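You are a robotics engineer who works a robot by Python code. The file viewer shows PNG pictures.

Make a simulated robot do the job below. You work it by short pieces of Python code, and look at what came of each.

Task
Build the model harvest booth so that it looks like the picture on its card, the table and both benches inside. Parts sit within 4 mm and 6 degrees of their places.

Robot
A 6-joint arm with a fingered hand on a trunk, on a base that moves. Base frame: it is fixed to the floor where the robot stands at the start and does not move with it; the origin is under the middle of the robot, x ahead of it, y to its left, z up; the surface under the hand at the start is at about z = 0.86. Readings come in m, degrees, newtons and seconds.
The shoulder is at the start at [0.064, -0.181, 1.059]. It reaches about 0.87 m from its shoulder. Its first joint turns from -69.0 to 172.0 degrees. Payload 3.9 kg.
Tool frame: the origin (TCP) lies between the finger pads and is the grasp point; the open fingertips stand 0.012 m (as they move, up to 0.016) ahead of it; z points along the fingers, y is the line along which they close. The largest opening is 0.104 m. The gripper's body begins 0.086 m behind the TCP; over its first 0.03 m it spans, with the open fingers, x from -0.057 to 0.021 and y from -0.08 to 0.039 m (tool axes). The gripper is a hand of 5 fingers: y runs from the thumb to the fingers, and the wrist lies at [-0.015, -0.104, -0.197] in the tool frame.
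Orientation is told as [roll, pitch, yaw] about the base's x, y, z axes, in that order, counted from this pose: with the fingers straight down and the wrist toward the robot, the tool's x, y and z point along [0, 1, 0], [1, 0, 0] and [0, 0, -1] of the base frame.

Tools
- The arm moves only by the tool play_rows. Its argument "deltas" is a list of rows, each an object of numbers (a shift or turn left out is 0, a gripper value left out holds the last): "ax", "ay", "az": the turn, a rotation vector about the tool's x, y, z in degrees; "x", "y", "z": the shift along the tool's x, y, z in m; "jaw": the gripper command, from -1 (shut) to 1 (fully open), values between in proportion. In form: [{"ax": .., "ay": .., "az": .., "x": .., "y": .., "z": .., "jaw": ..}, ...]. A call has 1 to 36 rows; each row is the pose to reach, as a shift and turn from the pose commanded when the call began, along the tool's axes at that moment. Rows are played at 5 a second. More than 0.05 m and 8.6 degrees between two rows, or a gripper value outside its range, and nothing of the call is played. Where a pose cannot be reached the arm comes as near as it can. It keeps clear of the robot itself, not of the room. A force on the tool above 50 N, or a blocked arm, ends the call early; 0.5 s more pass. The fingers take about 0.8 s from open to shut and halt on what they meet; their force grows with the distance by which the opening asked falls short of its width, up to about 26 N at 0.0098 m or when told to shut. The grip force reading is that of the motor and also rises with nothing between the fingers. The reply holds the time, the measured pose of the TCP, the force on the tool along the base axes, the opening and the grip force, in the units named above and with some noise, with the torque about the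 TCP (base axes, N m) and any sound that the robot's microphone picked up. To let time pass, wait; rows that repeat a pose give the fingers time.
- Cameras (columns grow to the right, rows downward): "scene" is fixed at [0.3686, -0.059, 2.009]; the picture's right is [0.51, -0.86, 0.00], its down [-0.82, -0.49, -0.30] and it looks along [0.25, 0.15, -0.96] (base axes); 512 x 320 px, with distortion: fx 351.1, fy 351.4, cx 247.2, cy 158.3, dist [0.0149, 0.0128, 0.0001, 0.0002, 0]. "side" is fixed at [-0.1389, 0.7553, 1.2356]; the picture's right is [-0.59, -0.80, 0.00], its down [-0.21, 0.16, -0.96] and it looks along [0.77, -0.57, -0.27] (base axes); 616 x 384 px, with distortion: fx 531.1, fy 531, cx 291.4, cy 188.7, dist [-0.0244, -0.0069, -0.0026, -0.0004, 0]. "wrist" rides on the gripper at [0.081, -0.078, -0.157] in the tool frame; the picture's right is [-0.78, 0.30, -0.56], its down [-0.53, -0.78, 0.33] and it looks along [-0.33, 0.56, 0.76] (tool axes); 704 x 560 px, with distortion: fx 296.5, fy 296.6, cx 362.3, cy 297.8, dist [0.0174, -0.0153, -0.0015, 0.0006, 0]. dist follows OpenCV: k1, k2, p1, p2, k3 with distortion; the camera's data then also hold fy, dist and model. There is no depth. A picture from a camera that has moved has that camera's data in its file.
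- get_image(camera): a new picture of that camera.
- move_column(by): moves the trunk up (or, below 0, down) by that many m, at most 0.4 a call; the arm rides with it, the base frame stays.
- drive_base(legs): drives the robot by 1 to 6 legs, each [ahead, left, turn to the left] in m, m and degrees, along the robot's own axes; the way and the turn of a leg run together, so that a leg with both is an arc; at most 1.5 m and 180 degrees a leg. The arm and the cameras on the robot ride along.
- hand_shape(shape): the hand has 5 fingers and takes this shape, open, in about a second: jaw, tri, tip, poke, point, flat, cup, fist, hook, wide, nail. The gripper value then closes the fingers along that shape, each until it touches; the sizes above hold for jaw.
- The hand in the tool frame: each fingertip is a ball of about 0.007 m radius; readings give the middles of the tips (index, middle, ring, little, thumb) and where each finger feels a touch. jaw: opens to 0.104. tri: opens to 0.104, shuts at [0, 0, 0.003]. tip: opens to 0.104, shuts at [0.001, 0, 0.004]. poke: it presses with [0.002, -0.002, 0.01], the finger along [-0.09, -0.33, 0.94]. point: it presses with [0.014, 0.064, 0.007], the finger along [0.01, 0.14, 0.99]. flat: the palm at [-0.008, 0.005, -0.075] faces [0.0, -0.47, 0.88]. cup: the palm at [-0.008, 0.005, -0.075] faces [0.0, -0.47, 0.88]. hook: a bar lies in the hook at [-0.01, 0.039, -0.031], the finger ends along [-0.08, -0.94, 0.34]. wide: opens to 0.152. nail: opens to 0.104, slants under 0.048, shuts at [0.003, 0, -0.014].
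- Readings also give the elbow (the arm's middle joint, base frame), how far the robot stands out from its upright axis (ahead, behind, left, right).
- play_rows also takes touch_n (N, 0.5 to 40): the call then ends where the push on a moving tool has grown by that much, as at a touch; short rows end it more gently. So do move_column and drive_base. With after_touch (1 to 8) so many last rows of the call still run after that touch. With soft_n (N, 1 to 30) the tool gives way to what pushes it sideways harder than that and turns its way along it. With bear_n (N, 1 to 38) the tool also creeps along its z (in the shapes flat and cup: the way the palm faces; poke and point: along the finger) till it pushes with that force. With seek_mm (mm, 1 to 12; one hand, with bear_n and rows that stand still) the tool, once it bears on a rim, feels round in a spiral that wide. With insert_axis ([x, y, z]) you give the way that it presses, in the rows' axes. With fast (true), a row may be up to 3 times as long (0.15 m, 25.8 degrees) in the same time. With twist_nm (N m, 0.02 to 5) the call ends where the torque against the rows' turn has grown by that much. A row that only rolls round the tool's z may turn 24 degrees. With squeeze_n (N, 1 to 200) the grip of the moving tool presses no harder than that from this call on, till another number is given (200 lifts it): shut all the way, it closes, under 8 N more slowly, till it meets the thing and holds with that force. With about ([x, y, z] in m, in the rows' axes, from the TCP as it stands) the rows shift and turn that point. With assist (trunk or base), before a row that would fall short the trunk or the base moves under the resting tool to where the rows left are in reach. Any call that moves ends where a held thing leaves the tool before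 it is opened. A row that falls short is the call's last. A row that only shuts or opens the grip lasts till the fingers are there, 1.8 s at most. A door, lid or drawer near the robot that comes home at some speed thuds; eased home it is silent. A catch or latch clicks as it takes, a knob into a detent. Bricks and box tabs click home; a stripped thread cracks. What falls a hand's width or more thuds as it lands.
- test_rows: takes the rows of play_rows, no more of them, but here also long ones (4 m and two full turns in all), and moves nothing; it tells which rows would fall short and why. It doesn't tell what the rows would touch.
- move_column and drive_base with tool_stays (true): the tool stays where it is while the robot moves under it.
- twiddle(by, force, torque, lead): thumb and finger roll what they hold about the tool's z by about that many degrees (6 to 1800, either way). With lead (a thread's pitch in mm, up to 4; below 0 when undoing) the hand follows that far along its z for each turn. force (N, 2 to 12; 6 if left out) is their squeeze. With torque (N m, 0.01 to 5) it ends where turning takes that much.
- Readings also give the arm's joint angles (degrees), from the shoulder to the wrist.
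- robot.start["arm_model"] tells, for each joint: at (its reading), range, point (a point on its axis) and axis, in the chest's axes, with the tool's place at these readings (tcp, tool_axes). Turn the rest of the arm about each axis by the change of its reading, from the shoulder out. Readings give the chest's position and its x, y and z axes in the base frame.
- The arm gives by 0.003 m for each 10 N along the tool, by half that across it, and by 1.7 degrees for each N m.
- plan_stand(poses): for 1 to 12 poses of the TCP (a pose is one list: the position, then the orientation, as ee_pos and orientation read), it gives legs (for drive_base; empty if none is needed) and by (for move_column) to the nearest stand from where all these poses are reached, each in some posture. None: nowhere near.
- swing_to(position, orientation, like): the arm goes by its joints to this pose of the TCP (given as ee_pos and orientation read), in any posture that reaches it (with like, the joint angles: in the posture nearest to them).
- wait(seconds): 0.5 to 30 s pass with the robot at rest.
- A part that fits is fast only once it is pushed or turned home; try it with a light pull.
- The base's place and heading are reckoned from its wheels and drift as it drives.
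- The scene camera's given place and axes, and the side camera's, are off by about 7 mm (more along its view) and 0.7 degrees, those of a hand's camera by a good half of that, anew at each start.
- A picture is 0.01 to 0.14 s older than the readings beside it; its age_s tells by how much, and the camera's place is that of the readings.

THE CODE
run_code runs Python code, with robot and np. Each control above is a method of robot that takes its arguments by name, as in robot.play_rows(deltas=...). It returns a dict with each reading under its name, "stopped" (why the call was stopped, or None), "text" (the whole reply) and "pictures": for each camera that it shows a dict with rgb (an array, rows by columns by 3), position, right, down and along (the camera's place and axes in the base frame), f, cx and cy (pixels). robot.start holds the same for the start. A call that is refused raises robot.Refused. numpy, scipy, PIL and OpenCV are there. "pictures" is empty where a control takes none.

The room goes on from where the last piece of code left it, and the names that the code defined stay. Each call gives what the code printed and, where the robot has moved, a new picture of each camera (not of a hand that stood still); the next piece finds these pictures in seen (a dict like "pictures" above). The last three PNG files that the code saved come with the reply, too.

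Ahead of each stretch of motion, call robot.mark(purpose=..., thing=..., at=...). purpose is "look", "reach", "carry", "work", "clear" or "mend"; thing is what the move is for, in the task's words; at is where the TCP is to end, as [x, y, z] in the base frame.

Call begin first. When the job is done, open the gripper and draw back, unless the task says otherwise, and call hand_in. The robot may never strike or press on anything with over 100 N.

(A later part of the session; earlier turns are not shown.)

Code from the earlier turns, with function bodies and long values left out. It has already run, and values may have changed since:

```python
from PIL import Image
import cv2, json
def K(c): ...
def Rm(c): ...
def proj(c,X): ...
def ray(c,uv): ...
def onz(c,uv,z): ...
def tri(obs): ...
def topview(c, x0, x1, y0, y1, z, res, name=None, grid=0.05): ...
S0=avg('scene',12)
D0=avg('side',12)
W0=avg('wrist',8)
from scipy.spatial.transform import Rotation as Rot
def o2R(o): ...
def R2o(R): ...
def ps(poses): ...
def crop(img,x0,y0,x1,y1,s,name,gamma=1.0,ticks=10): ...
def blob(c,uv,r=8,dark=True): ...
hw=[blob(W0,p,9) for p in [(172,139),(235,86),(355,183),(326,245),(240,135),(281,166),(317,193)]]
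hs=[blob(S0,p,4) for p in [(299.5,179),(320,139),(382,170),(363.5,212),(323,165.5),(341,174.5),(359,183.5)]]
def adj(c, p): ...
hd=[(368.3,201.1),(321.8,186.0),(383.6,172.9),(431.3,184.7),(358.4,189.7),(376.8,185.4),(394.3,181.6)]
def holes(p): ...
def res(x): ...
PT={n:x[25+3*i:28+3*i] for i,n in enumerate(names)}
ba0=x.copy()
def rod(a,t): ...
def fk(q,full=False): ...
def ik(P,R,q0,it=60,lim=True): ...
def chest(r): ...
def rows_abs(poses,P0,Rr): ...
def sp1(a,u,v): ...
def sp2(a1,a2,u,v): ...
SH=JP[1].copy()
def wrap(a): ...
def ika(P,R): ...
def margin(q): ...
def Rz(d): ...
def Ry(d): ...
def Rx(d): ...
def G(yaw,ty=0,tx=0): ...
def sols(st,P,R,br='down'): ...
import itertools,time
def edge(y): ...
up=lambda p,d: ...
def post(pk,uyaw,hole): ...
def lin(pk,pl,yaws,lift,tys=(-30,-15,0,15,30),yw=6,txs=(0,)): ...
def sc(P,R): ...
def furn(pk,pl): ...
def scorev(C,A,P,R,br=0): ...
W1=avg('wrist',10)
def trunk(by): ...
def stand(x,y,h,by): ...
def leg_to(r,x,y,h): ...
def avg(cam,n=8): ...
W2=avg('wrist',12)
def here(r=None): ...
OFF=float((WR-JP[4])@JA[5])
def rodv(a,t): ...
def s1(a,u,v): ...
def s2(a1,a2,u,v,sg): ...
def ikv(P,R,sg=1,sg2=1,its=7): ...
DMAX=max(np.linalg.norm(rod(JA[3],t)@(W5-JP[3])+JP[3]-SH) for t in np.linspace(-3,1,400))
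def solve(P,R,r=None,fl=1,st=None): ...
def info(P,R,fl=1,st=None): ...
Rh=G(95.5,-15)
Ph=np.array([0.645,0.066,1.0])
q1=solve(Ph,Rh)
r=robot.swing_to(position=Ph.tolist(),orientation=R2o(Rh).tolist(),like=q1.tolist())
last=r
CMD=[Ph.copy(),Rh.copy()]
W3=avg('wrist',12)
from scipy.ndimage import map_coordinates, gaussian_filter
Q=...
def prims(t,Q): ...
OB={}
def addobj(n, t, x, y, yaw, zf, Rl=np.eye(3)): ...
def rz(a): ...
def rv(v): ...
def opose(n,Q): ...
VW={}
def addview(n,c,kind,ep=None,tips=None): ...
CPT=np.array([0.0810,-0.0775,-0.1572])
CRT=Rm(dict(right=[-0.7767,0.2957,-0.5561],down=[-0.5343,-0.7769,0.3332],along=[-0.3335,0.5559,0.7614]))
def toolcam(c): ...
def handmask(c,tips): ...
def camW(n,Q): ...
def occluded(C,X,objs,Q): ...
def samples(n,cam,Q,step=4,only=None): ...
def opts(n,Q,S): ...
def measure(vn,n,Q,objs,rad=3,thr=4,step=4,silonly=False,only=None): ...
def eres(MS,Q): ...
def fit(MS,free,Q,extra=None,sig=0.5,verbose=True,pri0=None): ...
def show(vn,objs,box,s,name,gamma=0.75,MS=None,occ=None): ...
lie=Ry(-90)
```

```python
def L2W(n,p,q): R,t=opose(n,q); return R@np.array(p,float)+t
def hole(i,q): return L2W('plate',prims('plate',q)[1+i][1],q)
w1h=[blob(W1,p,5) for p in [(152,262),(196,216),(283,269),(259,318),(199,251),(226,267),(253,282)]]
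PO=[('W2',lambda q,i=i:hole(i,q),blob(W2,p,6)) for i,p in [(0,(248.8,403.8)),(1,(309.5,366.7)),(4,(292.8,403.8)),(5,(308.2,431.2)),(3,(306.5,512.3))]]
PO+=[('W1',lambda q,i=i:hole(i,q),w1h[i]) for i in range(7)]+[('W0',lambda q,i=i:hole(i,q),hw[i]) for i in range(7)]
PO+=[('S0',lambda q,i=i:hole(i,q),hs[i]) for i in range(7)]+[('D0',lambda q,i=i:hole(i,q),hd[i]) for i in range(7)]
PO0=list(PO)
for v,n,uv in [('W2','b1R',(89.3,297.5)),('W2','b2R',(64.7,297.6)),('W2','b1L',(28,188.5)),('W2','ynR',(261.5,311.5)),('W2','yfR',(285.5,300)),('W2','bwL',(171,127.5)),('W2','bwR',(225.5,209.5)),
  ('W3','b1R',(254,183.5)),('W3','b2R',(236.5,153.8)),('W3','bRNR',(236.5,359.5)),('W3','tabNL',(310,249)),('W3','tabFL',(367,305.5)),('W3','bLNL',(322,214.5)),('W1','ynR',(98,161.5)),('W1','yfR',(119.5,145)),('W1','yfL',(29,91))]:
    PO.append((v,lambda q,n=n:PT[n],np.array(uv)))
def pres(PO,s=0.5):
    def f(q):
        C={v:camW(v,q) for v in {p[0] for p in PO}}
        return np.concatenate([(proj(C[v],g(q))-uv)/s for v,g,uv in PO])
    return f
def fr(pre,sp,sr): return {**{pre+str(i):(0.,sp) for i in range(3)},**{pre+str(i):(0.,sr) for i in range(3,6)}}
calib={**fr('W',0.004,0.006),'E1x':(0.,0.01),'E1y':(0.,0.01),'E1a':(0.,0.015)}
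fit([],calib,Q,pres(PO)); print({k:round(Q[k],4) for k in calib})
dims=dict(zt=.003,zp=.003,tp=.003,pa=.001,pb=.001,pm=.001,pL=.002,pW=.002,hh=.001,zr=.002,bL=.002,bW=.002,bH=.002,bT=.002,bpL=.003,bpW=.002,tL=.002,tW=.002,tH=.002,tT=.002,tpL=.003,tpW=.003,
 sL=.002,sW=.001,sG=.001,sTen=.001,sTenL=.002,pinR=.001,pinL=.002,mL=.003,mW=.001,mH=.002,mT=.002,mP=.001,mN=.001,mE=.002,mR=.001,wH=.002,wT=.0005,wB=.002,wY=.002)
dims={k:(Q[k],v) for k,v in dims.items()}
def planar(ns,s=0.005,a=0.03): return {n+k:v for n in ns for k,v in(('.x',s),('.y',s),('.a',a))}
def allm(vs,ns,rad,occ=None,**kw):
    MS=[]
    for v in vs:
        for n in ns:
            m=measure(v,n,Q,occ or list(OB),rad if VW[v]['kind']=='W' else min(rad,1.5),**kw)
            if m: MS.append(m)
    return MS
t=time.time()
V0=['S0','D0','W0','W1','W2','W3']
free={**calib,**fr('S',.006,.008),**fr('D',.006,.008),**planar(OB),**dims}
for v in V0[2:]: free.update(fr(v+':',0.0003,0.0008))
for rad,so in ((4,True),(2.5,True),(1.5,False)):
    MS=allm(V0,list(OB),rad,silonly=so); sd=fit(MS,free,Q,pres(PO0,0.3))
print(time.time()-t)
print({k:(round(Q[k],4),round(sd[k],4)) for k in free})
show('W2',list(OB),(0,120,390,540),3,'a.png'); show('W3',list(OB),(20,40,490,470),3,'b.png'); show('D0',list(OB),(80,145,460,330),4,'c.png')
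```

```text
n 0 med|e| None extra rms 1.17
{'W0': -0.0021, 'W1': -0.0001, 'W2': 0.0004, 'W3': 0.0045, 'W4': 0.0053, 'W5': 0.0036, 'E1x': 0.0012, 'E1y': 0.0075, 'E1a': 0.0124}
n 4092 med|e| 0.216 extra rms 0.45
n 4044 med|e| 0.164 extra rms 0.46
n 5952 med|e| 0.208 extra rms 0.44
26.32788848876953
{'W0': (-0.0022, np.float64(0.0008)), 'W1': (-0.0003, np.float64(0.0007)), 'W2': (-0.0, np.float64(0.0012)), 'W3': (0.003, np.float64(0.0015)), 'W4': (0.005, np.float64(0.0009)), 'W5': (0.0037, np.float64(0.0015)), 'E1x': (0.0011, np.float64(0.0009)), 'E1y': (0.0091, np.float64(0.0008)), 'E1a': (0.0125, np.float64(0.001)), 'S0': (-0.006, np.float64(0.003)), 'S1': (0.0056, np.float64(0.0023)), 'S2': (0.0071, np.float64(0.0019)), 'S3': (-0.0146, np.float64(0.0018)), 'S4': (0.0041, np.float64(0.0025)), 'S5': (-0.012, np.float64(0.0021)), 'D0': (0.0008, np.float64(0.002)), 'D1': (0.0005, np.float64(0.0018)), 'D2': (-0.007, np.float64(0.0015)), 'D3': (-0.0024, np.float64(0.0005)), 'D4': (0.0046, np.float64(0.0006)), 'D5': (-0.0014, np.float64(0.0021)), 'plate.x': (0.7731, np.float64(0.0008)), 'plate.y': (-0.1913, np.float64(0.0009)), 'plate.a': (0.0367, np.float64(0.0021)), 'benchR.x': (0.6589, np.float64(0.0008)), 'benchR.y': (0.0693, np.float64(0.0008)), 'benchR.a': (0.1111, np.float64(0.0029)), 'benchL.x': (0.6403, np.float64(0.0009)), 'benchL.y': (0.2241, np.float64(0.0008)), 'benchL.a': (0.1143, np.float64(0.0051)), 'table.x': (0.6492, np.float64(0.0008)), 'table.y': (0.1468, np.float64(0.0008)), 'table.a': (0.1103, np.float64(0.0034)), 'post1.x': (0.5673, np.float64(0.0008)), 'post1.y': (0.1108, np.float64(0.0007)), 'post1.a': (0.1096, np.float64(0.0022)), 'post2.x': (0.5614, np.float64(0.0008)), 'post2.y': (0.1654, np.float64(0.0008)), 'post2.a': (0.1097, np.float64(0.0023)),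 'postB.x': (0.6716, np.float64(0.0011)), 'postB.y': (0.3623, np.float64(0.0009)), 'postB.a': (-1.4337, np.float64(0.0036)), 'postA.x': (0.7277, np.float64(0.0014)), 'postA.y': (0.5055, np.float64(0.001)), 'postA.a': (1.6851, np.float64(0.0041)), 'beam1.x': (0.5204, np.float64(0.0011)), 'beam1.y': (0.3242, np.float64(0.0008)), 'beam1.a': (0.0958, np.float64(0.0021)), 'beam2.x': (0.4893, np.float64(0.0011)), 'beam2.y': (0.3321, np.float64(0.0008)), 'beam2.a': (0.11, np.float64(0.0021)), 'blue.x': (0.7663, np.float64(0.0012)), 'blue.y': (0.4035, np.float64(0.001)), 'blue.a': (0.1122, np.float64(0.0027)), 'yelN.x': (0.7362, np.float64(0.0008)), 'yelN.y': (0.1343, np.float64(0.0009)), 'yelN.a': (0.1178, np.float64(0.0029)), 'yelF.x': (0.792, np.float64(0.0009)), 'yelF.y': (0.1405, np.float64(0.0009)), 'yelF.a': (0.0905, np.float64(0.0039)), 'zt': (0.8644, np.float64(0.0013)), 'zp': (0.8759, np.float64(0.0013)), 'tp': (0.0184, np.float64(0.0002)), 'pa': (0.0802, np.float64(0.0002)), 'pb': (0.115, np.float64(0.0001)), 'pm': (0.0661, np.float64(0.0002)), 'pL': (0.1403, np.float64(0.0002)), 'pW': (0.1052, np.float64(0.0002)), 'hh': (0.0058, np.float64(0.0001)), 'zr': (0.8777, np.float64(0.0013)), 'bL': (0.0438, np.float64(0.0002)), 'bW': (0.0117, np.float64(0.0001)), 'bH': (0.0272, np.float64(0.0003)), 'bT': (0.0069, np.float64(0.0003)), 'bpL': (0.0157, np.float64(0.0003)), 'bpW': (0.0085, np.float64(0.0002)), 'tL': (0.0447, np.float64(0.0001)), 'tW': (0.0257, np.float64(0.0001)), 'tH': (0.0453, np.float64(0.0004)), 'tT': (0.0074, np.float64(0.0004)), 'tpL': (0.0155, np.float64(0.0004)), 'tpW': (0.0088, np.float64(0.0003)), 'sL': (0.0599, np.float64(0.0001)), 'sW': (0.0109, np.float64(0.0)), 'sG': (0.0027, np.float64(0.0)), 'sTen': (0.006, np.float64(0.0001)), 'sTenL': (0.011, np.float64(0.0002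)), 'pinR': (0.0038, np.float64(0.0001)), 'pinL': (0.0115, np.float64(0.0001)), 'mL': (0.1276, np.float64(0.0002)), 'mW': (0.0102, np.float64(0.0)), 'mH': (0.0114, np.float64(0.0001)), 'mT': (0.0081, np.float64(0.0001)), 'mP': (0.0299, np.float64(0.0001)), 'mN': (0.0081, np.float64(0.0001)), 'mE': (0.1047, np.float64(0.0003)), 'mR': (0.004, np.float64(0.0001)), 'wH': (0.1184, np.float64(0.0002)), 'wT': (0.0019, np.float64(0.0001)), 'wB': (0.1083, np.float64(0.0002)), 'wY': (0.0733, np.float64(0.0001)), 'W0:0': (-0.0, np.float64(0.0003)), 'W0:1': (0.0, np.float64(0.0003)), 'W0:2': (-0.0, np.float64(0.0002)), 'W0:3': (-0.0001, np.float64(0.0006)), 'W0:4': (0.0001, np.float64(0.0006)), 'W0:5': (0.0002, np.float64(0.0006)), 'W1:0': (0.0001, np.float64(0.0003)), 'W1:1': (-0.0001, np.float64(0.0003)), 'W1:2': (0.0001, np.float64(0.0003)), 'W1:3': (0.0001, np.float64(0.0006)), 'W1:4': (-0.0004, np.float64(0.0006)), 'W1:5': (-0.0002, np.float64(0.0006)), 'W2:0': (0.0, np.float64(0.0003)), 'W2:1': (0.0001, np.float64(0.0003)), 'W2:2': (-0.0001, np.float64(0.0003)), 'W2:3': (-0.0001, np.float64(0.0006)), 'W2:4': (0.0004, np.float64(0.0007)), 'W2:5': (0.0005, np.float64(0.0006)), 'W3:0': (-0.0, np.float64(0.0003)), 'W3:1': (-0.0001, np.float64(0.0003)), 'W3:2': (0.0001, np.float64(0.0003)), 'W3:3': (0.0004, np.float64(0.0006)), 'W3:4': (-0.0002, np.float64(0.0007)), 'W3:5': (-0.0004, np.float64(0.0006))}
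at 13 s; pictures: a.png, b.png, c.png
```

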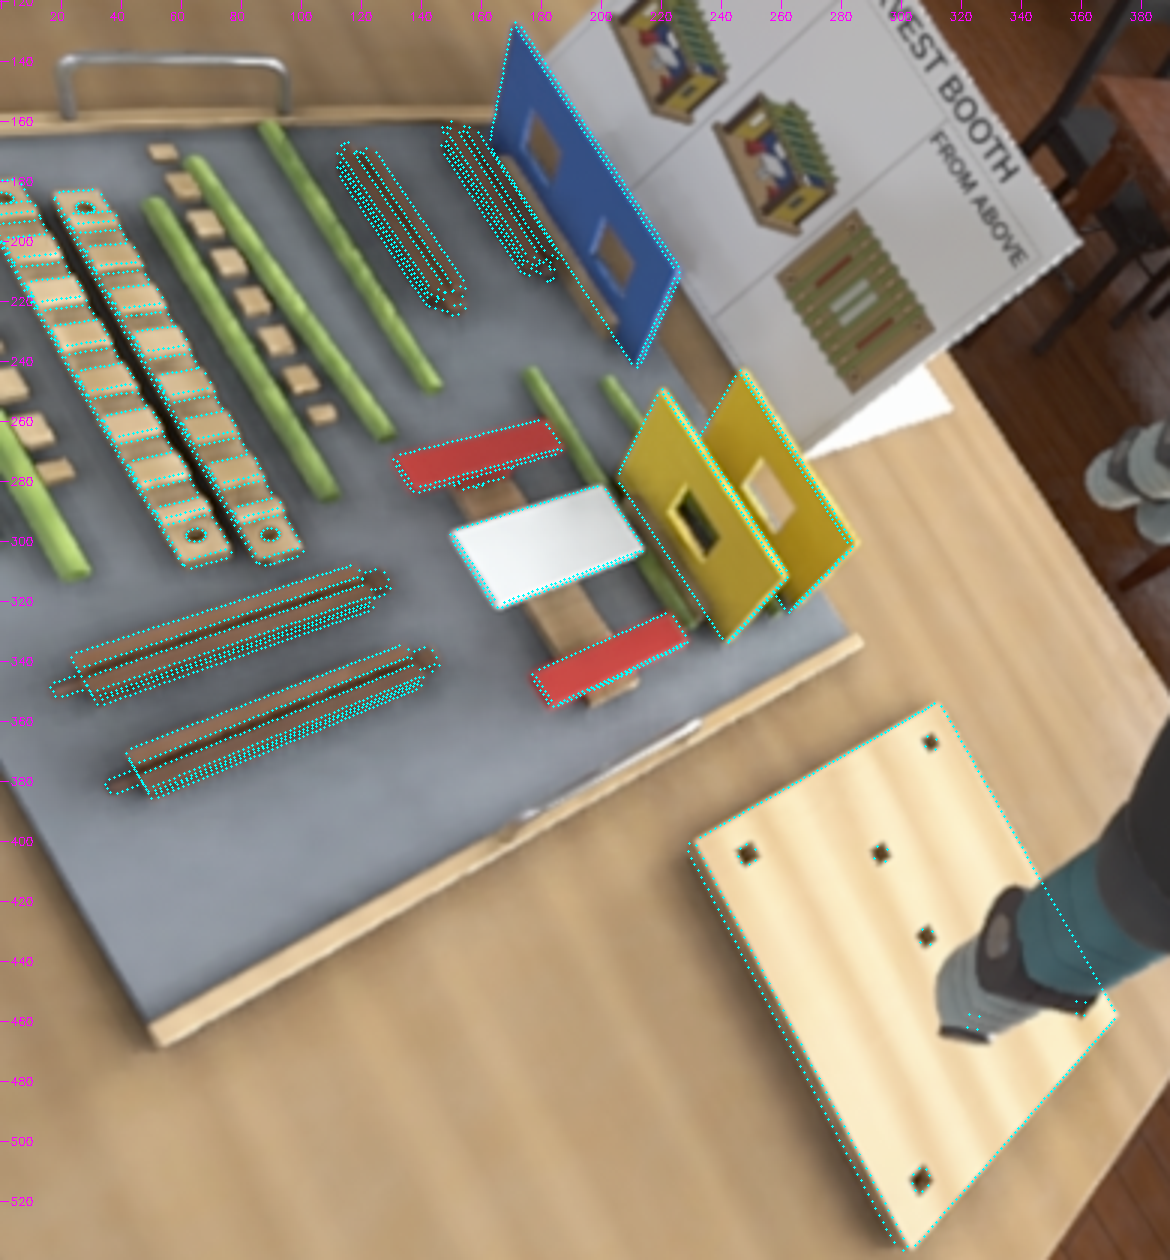

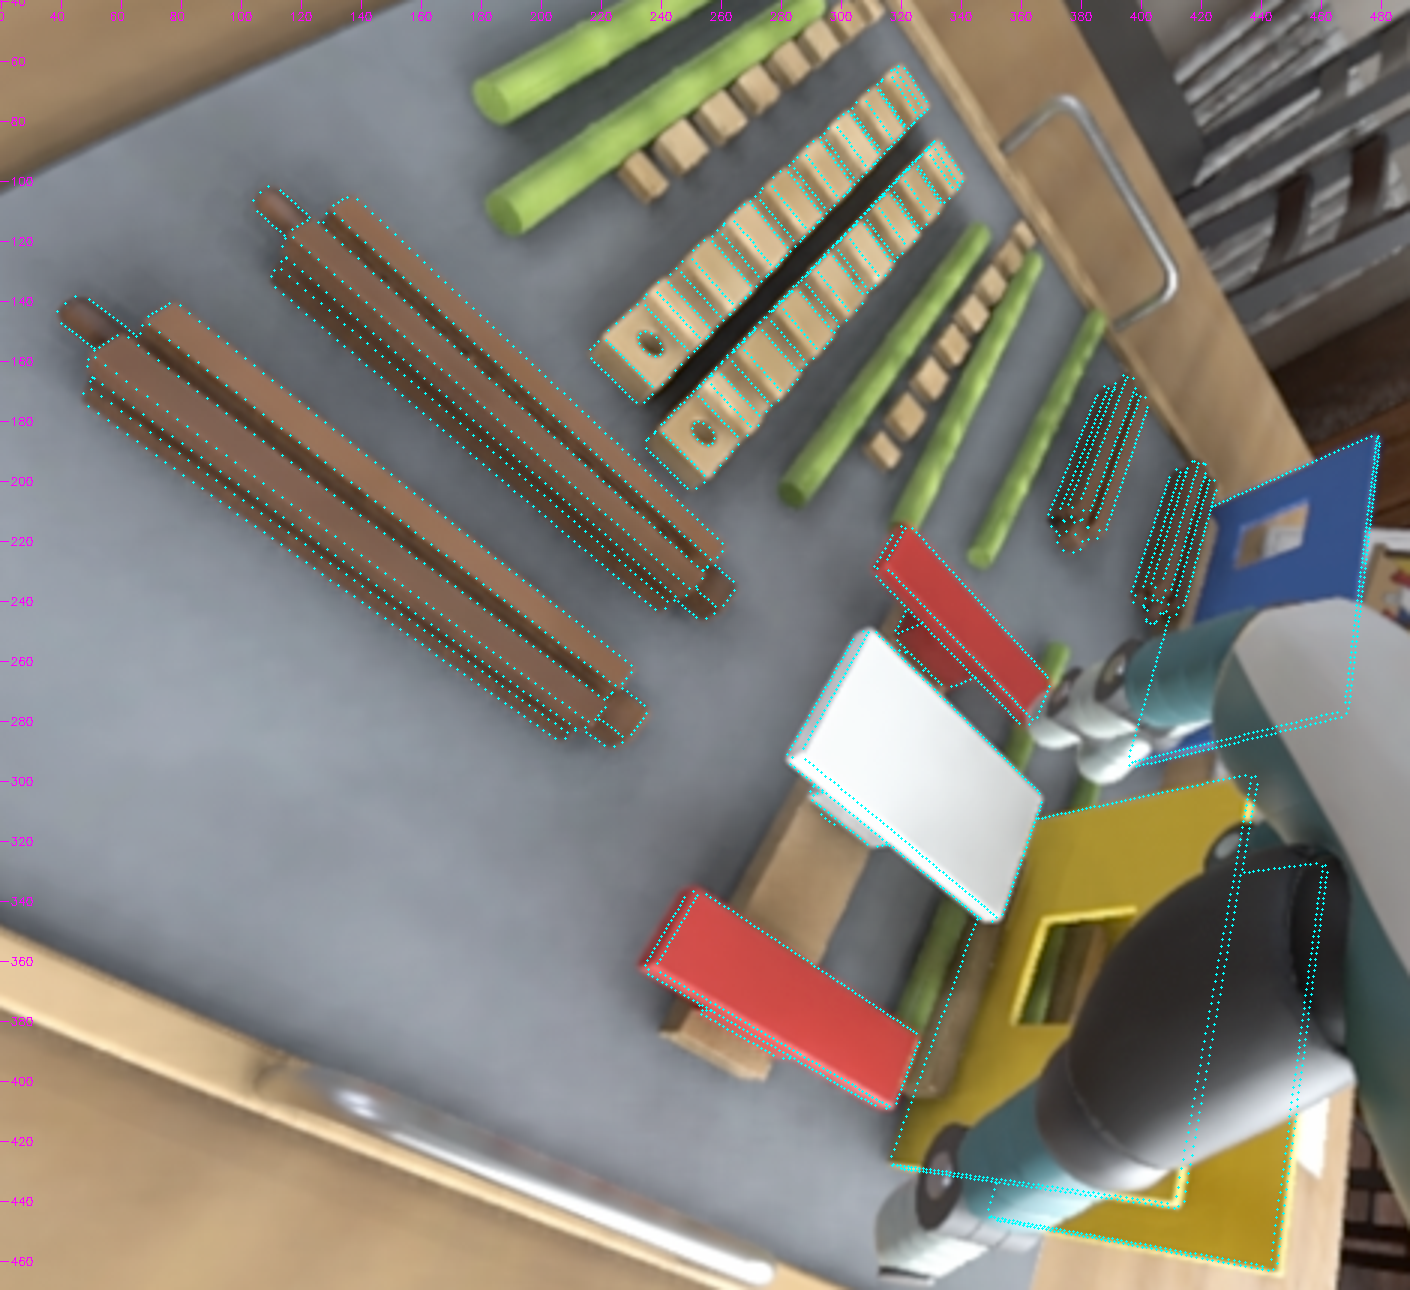

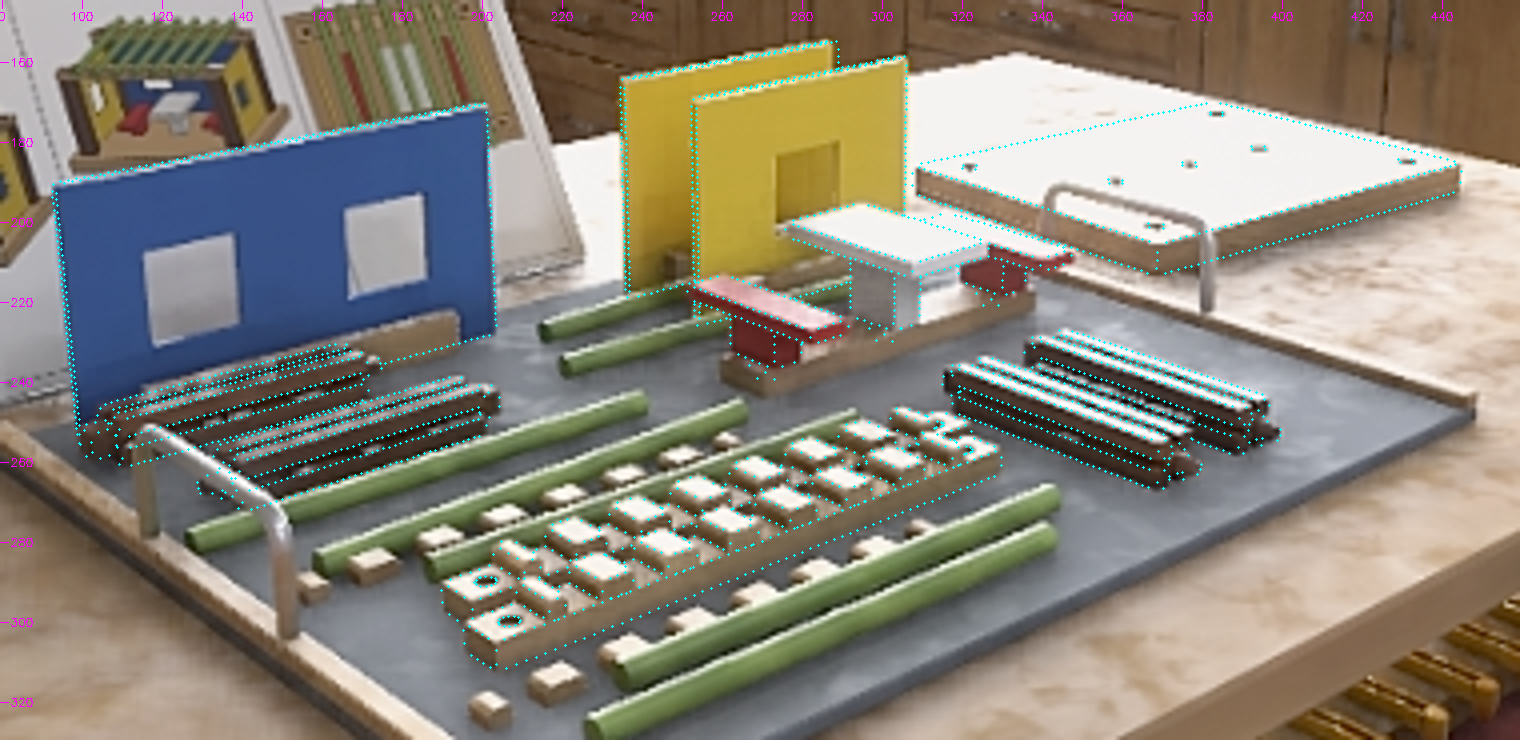

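```python
from scipy.spatial.transform import Slerp
EP=1; O_=np.array([0.7,0,0])
def o2w(P,R,ep=None,q=None):
    q=q or Q; ep=EP if ep is None else ep; Z=rz(q['E%da'%ep]); return O_+Z@(np.asarray(P)-O_)+[q['E%dx'%ep],q['E%dy'%ep],0],Z@R
def w2o(P,R):
    Z=rz(Q['E%da'%EP]); return O_+Z.T@(np.asarray(P)-O_-[Q['E%dx'%EP],Q['E%dy'%EP],0]),Z.T@R
MNT=[]
def notemount(r,c=None):
    c=c or r['pictures'].get('wrist')
    if c is None: return
    Rt=o2R(r['orientation']); MNT.append((Rt.T@(c['position']-r['ee_pos']),Rm(c)@Rt))
for c,r in ((W0,robot.start),(W1,W1['read']),(W2,W2['read']),(W3,W3['read'])): notemount(r,c)
def updmount():
    global CPT,CRT
    CPT=np.median([m[0] for m in MNT],0) if len(MNT)>8 else np.mean([m[0] for m in MNT],0); u,s,vt=np.linalg.svd(np.mean([m[1] for m in MNT],0)); CRT=u@vt
updmount()
def tool_of(c):
    R=Rm(c).T@CRT; return c['position']-R@CPT,R
def actual():
    return tool_of(robot.get_image(camera='wrist')['pictures']['wrist'])
JAW=[1.0]
def jw(w): return float(np.clip(2*w/0.1025-1,-1,1))
def path(wps,v=0.04,w=7.0,blend=0.03,acc=0.35):
    # wps: (P,R,jaw or None) in the robot's reckoned frame; returns the rows' poses
    Ps=[CMD[0]]+[np.asarray(p[0],float) for p in wps]; Rs=[CMD[1]]+[p[1] for p in wps]; Js=[JAW[0]]
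    for p in wps: Js.append(p[2] if len(p)>2 and p[2] is not None else Js[-1])
    Lp=[np.linalg.norm(Ps[i+1]-Ps[i]) for i in range(len(wps))]
    L=[max(Lp[i]/v,np.degrees(Rot.from_matrix(Rs[i].T@Rs[i+1]).magnitude())/w,1e-3) for i in range(len(wps))]
    S=np.r_[0,np.cumsum(L)]; sl=Slerp(S,Rot.from_matrix(np.array(Rs))); Ps=np.array(Ps)
    lin_=lambda s:(np.array([np.interp(s,S,Ps[:,k]) for k in range(3)]),sl(np.clip(s,0,S[-1])))
    def at(s):
        for i in range(1,len(S)-1):
            b0=min(blend/max(Lp[i-1],1e-6),0.5)*L[i-1]; b1=min(blend/max(Lp[i],1e-6),0.5)*L[i]
            if S[i]-b0<s<S[i]+b1:
                t=(s-S[i]+b0)/(b0+b1); (p0,r0),(p1,r1),(p2,r2)=lin_(S[i]-b0),lin_(S[i]),lin_(S[i]+b1)
                rr=r1*Rot.from_rotvec((1-t)**2*(r1.inv()*r0).as_rotvec()+t*t*(r1.inv()*r2).as_rotvec())
                return (1-t)**2*p0+2*t*(1-t)*p1+t*t*p2,rr
        return lin_(s)
    for n in range(1,200):
        sp=np.minimum(1,acc*np.minimum(np.arange(1,n+1),np.arange(n,0,-1)))
        if sp.sum()>=S[-1]: break
    ss=np.cumsum(sp)/sp.sum()*S[-1]
    return [(at(s)[0],at(s)[1].as_matrix(),float(np.interp(s,S,Js))) for s in ss]
def check(poses,pr=True):
    c,A=here(); q=np.array(last['joint angles'],float); mm=99; sl=9; ez=9; dq=0; en=0
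    for P,R,*_ in poses:
        q2,n=ik(A.T@(P-c),A.T@R,q,lim=False); dq=max(dq,np.abs(q2-q).max()); q=q2; p,r,pp,aa=fk(q,True); en=max(en,n)
        mm=min(mm,margin(q)); sl=min(sl,DMAX-np.linalg.norm(pp[4]-OFF*aa[4]-SH)); ez=min(ez,(c+A@pp[2])[2])
    if pr: print('rows %d margin %.0f slack %.3f elbow z %.3f max dq %.0f err %.4f end q'%(len(poses),mm,sl,ez,dq,en),q.round(0))
    return mm,sl,ez,dq,en
def brief(r):
    print({k:r[k] for k in r if k in('stopped','clock','ee_pos','orientation','ft_force','torque','gripper_width','grasp_force')})
    keep=[l for l in r['text'].split('\n') if l.split(':')[0] not in('clock','ee_pos','orientation','ft_force','torque','gripper_width','grasp_force','shape','joint angles','elbow','trunk travel left (down, up)','robot x, y, heading','stands out','chest position','chest axes')]
    print('\n'.join(keep))
def play(poses,test=True,quiet=False,**kw):
    global last
    for i in range(0,len(poses),36):
        part=poses[i:i+36]; rows=rows_abs(part,*CMD)
        if test:
            t=robot.test_rows(deltas=rows)
            if 'would fall short: row' in t['text']: print(t['text']); raise RuntimeError('short')
        r=robot.play_rows(deltas=rows,**kw); last=r; notemount(r); updmount()
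        CMD[0],CMD[1]=np.array(part[-1][0]),part[-1][1]
        if len(part[-1])>2 and part[-1][2] is not None: JAW[0]=part[-1][2]
        if r['stopped'] or any(k in kw for k in('bear_n','soft_n')): CMD[0],CMD[1]=cmdpose()
        if r['stopped']: break
    if not quiet: brief(r)
    return r
def cmdpose():
    # the commanded pose, read from where test_rows puts the fingertips for a few probe rows
    tips=np.array(last['fingertips']); A=[];Bv=[]; rs=np.random.RandomState(1)
    for k in range(14):
        d=rs.uniform(-1,1,3)*(0.25 if k else 0.0)
        t=robot.test_rows(deltas=[dict(x=float(d[0]),y=float(d[1]),z=float(d[2]))])
        A.append(tips+d); Bv.append(np.array(t['fingertips at the last pose, as now bent (base frame)']))
    A=np.concatenate(A);Bv=np.concatenate(Bv); a,b=A.mean(0),Bv.mean(0); u,s,vt=np.linalg.svd((Bv-b).T@(A-a)); R=u@np.diag([1,1,np.linalg.det(u@vt)])@vt
    return b-R@a,R
def go(wps,v=0.04,w=7.0,blend=0.03,dry=False,acc=0.35,**kw):
    ps_=path([(*w2o(p[0],p[1]),p[2] if len(p)>2 else None) for p in wps],v,w,blend,acc); check(ps_)
    if not dry: return play(ps_,**kw)
    return ps_
def snap(n,k=8):
    c=avg('wrist',k); c['read']=last; addview(n,c,'W',EP,last['fingertips']); return c
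def toolw(n,q=None):
    v=VW[n]; return o2w(*tool_of(v['c']),v['ep'],q)
t=time.time(); p,R=cmdpose(); print(time.time()-t,p,R2o(R),CMD[0],R2o(CMD[1])); p,R=actual(); print(p,R2o(R))
Rg=G(90+np.degrees(Q['benchR.a']),-13); Pg=L2W('benchR',(0,0,Q['bH']-Q['bT']/2),Q)
robot.mark(purpose="reach",thing="bench",at=w2o(Pg,Rg)[0].tolist())
r=go([(Pg-Rg[:,2]*0.006+[0,0,0.028],Rg,jw(0.042))],v=0.025)
snap('W4')
```

```text
4.4374072551727295 [0.6451 0.066  0.9998] [-14.9892   0.0049  95.4908] [0.645 0.066 1.   ] [-15.    0.   95.5]
[0.6459 0.0651 0.9988] [-15.0131  -0.1844  95.4754]
rows 5 margin 20 slack 0.131 elbow z 1.036 max dq 3 err 0.0000 end q [ 33.  12.   0.  86.  37. -88. -58.]
{'stopped': None, 'clock': 14.9, 'ee_pos': [0.6566, 0.0612, 0.9325], 'orientation': [-13.1, 0.1, 95.5], 'ft_force': [0.4, 0.1, -0.3], 'torque': [0.02, -0.02, 0.03], 'gripper_width': 0.0427, 'grasp_force': 0.0}
fingertips: [[0.0093, 0.0276, 0.0037], [-0.0095, 0.0276, 0.0038], [-0.0246, -0.0065, -0.0554], [-0.0365, -0.0074, -0.0622], [0.0001, -0.0293, 0.0026]]
joints allow a turn about the tool's z of: [210.0, -80.0]
at 15 s; pictures: scene, wrist, side
```

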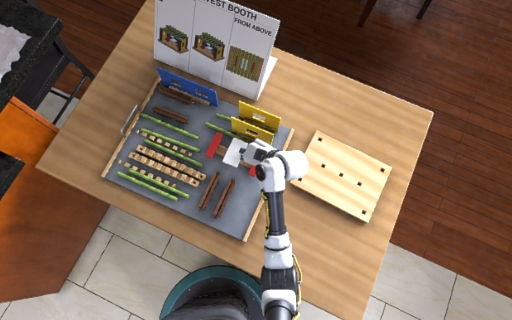

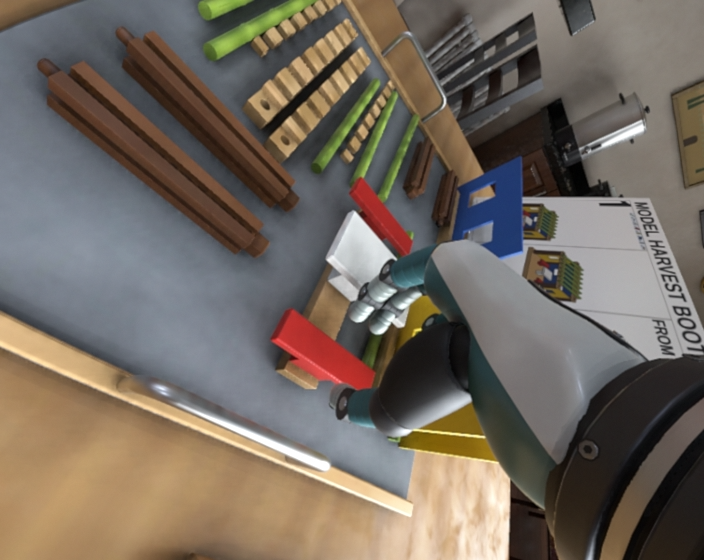

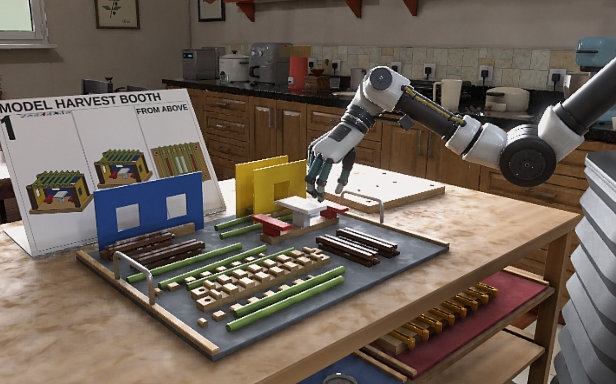

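```python
MS0=MS
MS4=allm(['W4'],list(OB),2.5,silonly=True); fit(MS4,fr('W4:',0.0005,0.001),Q)
MS4=allm(['W4'],list(OB),1.5); free.update(fr('W4:',0.0003,0.0008))
sd=fit(MS0+MS4,free,Q,pres(PO0,0.3))
pk=lambda ks:print({k:round(Q[k],4) for k in ks})
pk(list(calib)+['zt','zp','zr','benchR.x','benchR.y','benchR.a']+['W4:%d'%i for i in range(6)]); print([round(sd[k],4) for k in calib])
def showtips(vn,box,s,name,objs=(),gamma=0.75):
    show(vn,list(objs),box,s,name,gamma,occ=list(OB)); im=np.array(Image.open(name)); cam=camW(vn,Q); P,R=toolw(vn)
    for tp in VW[vn]['tips']:
        X=P+R@np.array(tp); u,v=proj(cam,X); rr=0.007*296.5/np.linalg.norm(X-cam['position'])
        cv2.circle(im,(int((u-box[0]+.5)*s),int((v-box[1]+.5)*s)),int(rr*s),(255,255,0),1)
    Image.fromarray(im).save(name)
showtips('W4',(260,240,450,440),6,'a.png',['benchR','table'])
crop(seen['side']['rgb'],280,120,400,230,9,'b.png')
print(toolw('W4')[0],o2w(*CMD)[0],Pg)
```

```text
n 1155 med|e| 0.135 extra rms None
n 7703 med|e| 0.198 extra rms 0.45
{'W0': -0.0025, 'W1': -0.0, 'W2': 0.0002, 'W3': 0.0031, 'W4': 0.0058, 'W5': 0.004, 'E1x': 0.0009, 'E1y': 0.009, 'E1a': 0.0128, 'zt': 0.8646, 'zp': 0.8763, 'zr': 0.8779, 'benchR.x': 0.6586, 'benchR.y': 0.0688, 'benchR.a': 0.1115, 'W4:0': -0.0, 'W4:1': 0.0002, 'W4:2': -0.0005, 'W4:3': 0.0009, 'W4:4': -0.0005, 'W4:5': 0.0003}
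[np.float64(0.0008), np.float64(0.0006), np.float64(0.0012), np.float64(0.0014), np.float64(0.0008), np.float64(0.0014), np.float64(0.0009), np.float64(0.0008), np.float64(0.001)]
[0.6583 0.068  0.9351] [0.6573 0.069  0.9353] [0.6589 0.0693 0.9014]
at 15 s; pictures: a.png, b.png
```

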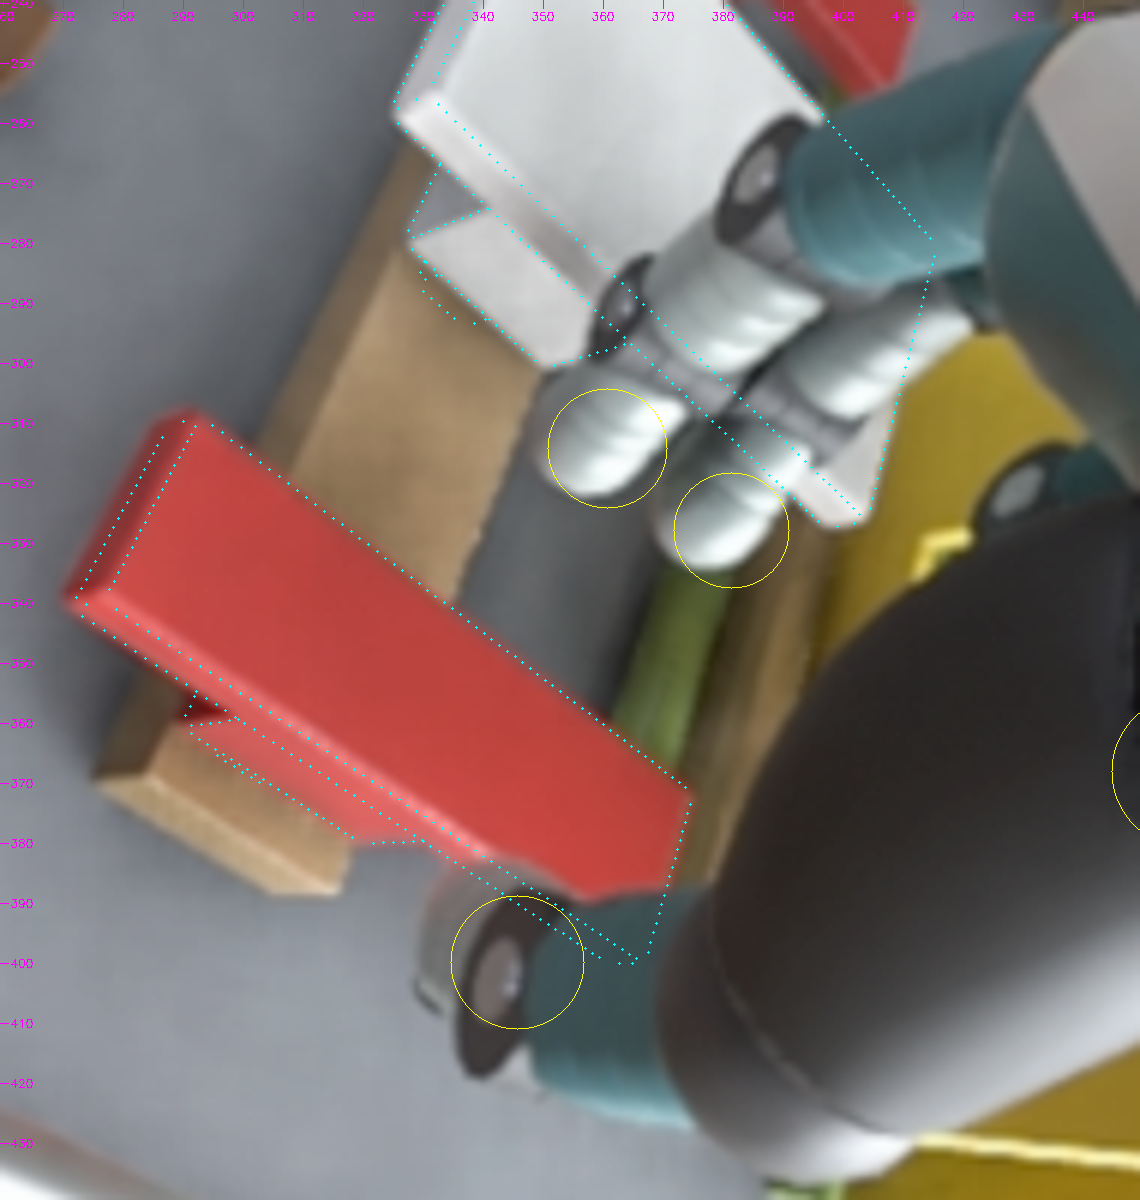

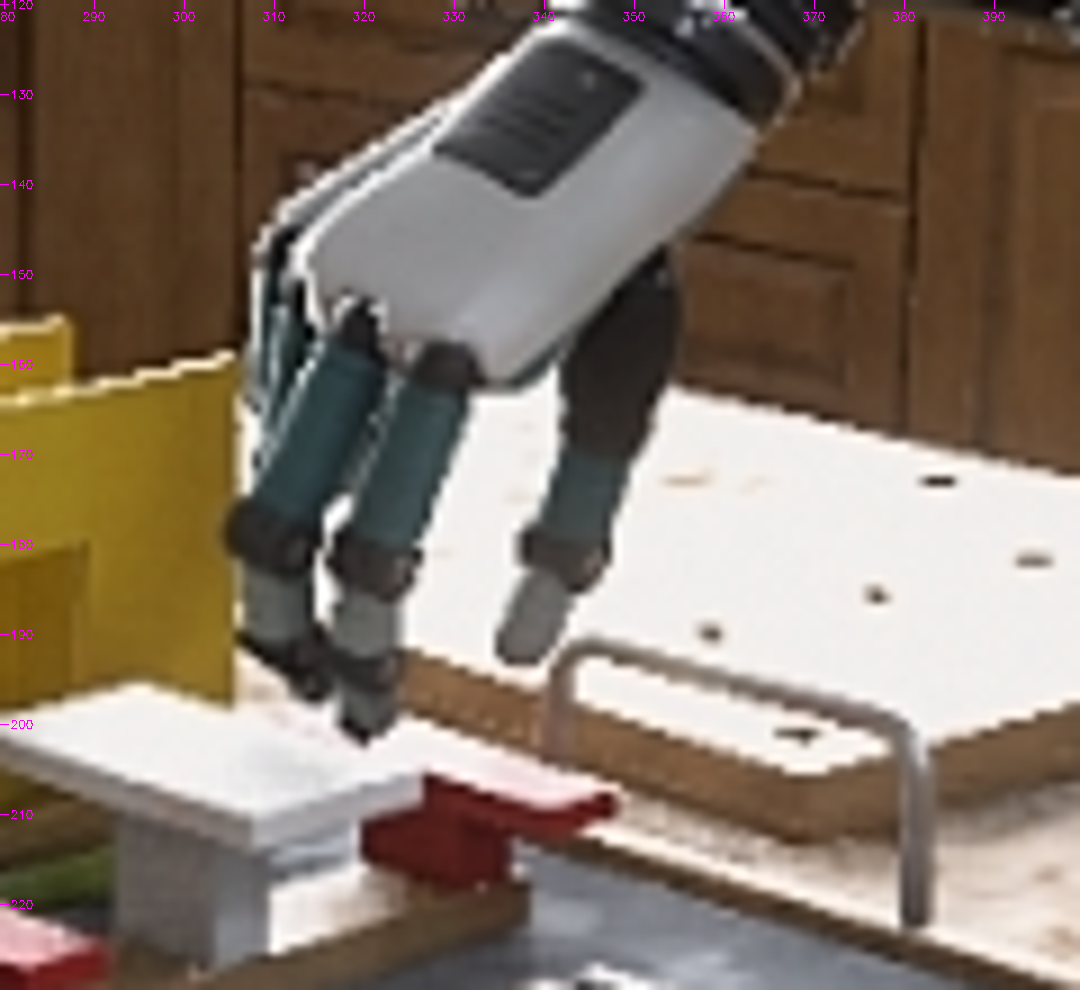

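```python
for rad in (4,3,2):
    M_=allm(['W3','W4'],['benchR','benchL'],rad,silonly=True,step=2)+allm(['W2','W1','D0'],['benchR','benchL'],2,silonly=True)
    fit(M_,{**planar(['benchR','benchL']),'bL':.002,'bW':.002,'bT':.001,'bH':.001,'bpL':.002,'bpW':.002},Q)
pk(['benchR.x','benchR.y','benchR.a','benchL.x','benchL.y','benchL.a','bL','bW','bT','bH','bpL','bpW'])
def terr():
    # measured minus commanded pose, in the world frame
    pa,Ra=o2w(*actual()); pc,Rc=o2w(*CMD); return pa-pc,Ra@Rc.T
def comp(P,R,e): return np.asarray(P)-e[0],e[1].T@R
def hold(j,n=3): return [(CMD[0].copy(),CMD[1],j)]*n
Pg=L2W('benchR',(0,0,Q['bH']-Q['bT']/2),Q); Rg=G(90+np.degrees(Q['benchR.a']),-13)
Pt=Pg-Rg@np.array([0,-0.0006,0.0035])-[0,0,0.0004]
r=go([comp(Pt,Rg,terr())],v=0.015)
print(o2w(*actual())[0],Pt)
r=play(hold(-1,1),squeeze_n=15)
snap('W5')
```

```text
n 576 med|e| 0.138 extra rms None
n 565 med|e| 0.134 extra rms None
n 536 med|e| 0.123 extra rms None
{'benchR.x': 0.6597, 'benchR.y': 0.069, 'benchR.a': 0.1114, 'benchL.x': 0.6396, 'benchL.y': 0.2235, 'benchL.a': 0.1113, 'bL': 0.0433, 'bW': 0.0117, 'bT': 0.0066, 'bH': 0.0269, 'bpL': 0.015, 'bpW': 0.0087}
rows 4 margin 27 slack 0.119 elbow z 1.031 max dq 1 err 0.0000 end q [ 32.  11.   0.  82.  37. -84. -61.]
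{'stopped': None, 'clock': 16.3, 'ee_pos': [0.6581, 0.0602, 0.9059], 'orientation': [-12.9, -0.1, 95.8], 'ft_force': [-0.2, 0.1, 0.1], 'torque': [0.02, 0.01, 0.0], 'gripper_width': 0.0428, 'grasp_force': 0.2}
fingertips: [[0.0091, 0.0294, 0.0032], [-0.009, 0.0291, 0.0031], [-0.0246, -0.0065, -0.0551], [-0.0365, -0.0074, -0.0622], [0.0001, -0.0293, 0.0026]]
touch: [-, [-0.0082, 0.0575, -0.0262], -, -, -]
joints allow a turn about the tool's z of: [200.0, -70.0]
[0.6604 0.0686 0.904 ] [0.6589 0.0695 0.9045]
{'stopped': None, 'clock': 17.6, 'ee_pos': [0.6583, 0.0604, 0.9059], 'orientation': [-13.0, 0.0, 95.8], 'ft_force': [0.3, 0.1, 0.0], 'torque': [0.0, -0.03, 0.0], 'gripper_width': 0.019, 'grasp_force': 14.9}
mean force: [0.04, 0.13, 0.14]
fingertips: [[0.0087, 0.0141, 0.0039], [-0.0091, 0.0158, 0.0036], [-0.0249, -0.0069, -0.0559], [-0.0354, -0.0071, -0.0628], [0.0005, -0.0191, 0.0026]]
touch: [[0.0086, 0.0123, -0.0004], [-0.0088, 0.0107, 0.0039], -, -, [0.0003, -0.0132, 0.0023]]
joints allow a turn about the tool's z of: [200.0, -70.0]
at 18 s; pictures: scene, wrist, side
```

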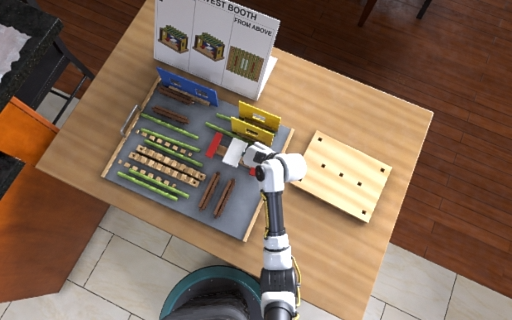

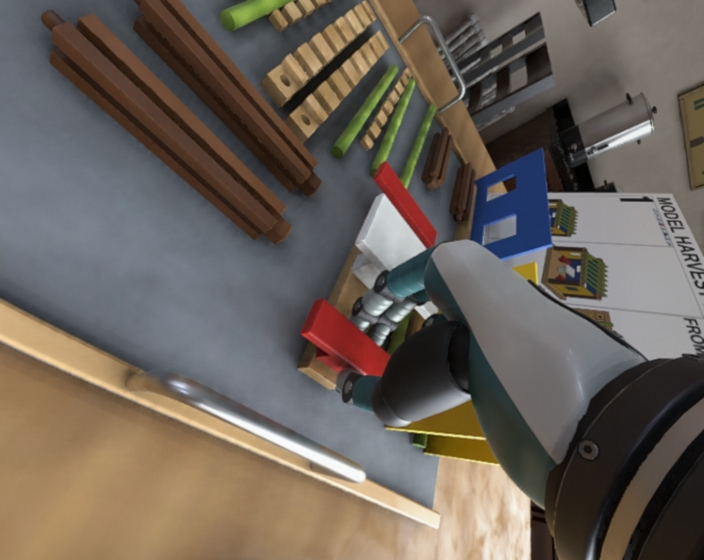

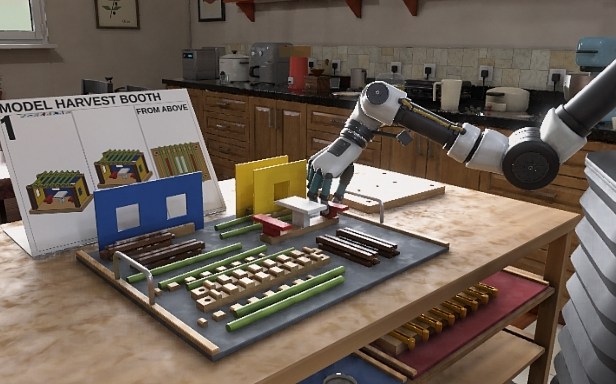

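```python
def inhand(n,vn):
    P,R=toolw(vn); Ro,to=opose(n,Q); return R.T@Ro,R.T@(to-P)
def setpose(n,R,t):
    o=OB[n]; Q[n+'.rx']=Q[n+'.ry']=0.; o['Rl']=R.copy(); Q[n+'.a']=0.; Q[n+'.x'],Q[n+'.y']=float(t[0]),float(t[1]); Q[n+'.z']=float(t[2]-o['zf'](Q))
def tool_for(H,R,t):
    Rt=R@H[0].T; return t-Rt@H[1],Rt
def six(n,s=0.003,a=0.05): return {n+'.x':s,n+'.y':s,n+'.z':s,n+'.a':a,n+'.rx':a,n+'.ry':a}
def regv(vn,ns,rads=(3,1.5),sp=0.0004,sr=0.001):
    for rad in rads:
        M_=allm([vn],ns,rad,silonly=rad>2); fit(M_,fr(vn+':',sp,sr),Q,verbose=False)
    print(vn,'reg',np.array([Q['%s:%d'%(vn,i)] for i in range(6)]),sum(len(m['U']) for m in M_),np.median(np.abs(np.concatenate(eres(M_,Q)))).round(2)); return M_
MS5=regv('W5',[n for n in OB if n!='benchR'])
HB=inhand('benchR','W5'); print(HB)
Rpl=rz(Q['plate.a']); Pp,Rp=tool_for(HB,Rpl,hole(6,Q))
p0,R0_=o2w(*CMD)
robot.mark(purpose="carry",thing="bench",at=w2o(Pp,Rp)[0].tolist())
r=go([(p0+[0,0,0.02],R0_)],v=0.012)
r=go([(p0+[0,0,0.075],R0_),(np.array([0.675,-0.03,0.98]),R0_),(Pp+[0,0,0.07],Rp),(Pp+[0,0,0.028],Rp)],v=0.035)
snap('W6')
```

```text
W5 reg [-0.0012  0.0002  0.0006  0.0013  0.0012  0.    ] 1692 0.19
(array([[-0.9743, -0.0044, -0.2254],
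       [-0.0045,  1.    , -0.0002],
       [ 0.2254,  0.0008, -0.9743]]), array([0.0066, 0.0003, 0.0251]))
rows 4 margin 28 slack 0.120 elbow z 1.031 max dq 1 err 0.0000 end q [ 33.  12.   0.  84.  37. -87. -59.]
{'stopped': None, 'clock': 19.0, 'ee_pos': [0.6576, 0.0627, 0.9258], 'orientation': [-13.0, -0.1, 95.8], 'ft_force': [0.3, 1.3, -0.6], 'torque': [0.01, 0.03, 0.01], 'gripper_width': 0.0159, 'grasp_force': 14.9}
fingertips: [[0.0074, 0.0128, 0.0041], [-0.0094, 0.0133, 0.0028], [-0.0257, -0.0058, -0.0661], [-0.0371, -0.0065, -0.0704], [-0.0004, -0.0149, 0.0022]]
touch: [[0.0074, 0.0078, 0.0026], [-0.0102, 0.0098, 0.0008], -, -, [0.0004, -0.0088, 0.0006]]
joints allow a turn about the tool's z of: [210.0, -70.0]
rows 15 margin 21 slack 0.045 elbow z 1.037 max dq 8 err 0.0000 end q [ 35.  51.   0.  54.  76. -82. -87.]
{'stopped': None, 'clock': 23.2, 'ee_pos': [0.7706, -0.2685, 0.9302], 'orientation': [-12.8, 0.0, 91.7], 'ft_force': [-0.2, -0.7, -0.5], 'torque': [-0.02, -0.01, 0.0], 'gripper_width': 0.0156, 'grasp_force': 14.4}
fingertips: [[0.0097, 0.0114, 0.003], [-0.0094, 0.0133, 0.0028], [-0.025, -0.0032, -0.0653], [-0.0373, -0.0048, -0.0704], [-0.0008, -0.0162, 0.0016]]
touch: [[0.0088, 0.0067, 0.0024], [-0.0086, 0.0095, 0.0011], -, -, [-0.0008, -0.0108, -0.0006]]
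joints allow a turn about the tool's z of: [220.0, -20.0]
at 23 s; pictures: scene, wrist, side
```

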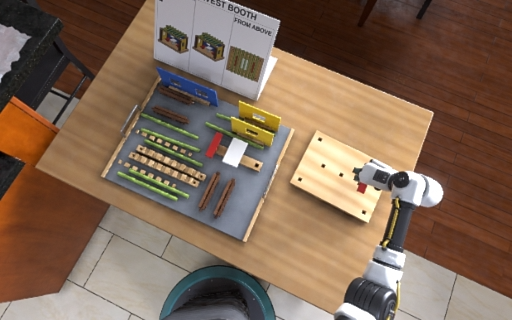

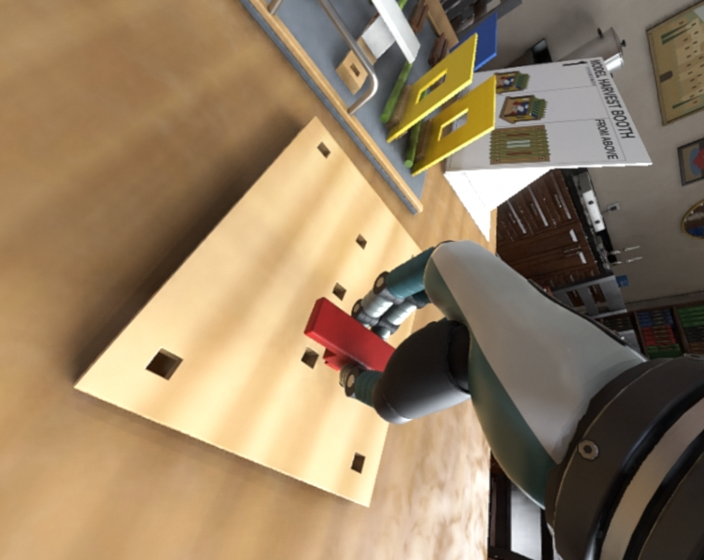

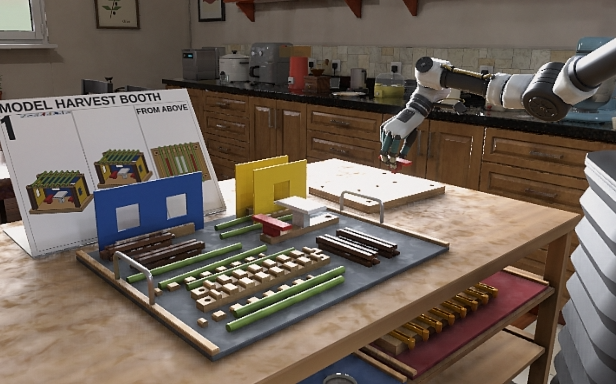

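```python
def place_in_hand(n,H,vn):
    P,R=toolw(vn); setpose(n,R@H[0],P+R@H[1])
def fixed(tag):
    for k,cam in(('S','scene'),('D','side')): addview(k+tag,avg(cam,5),k)
place_in_hand('benchR',HB,'W6'); fixed('6')
MS6=regv('W6',['plate','yelN','yelF','table'],(4,2.5,1.5),0.0008,0.002)
showtips('W6',(280,260,440,420),7,'a.png',['benchR','plate'])
show('D6',['benchR','plate'],(365,125,435,195),14,'b.png'); show('S6',['benchR','plate'],(330,150,400,210),12,'c.png')
```

```text
W6 reg [-0.0003  0.0005  0.0005 -0.0017  0.0019 -0.    ] 606 0.4
at 23 s; pictures: a.png, b.png, c.png
```

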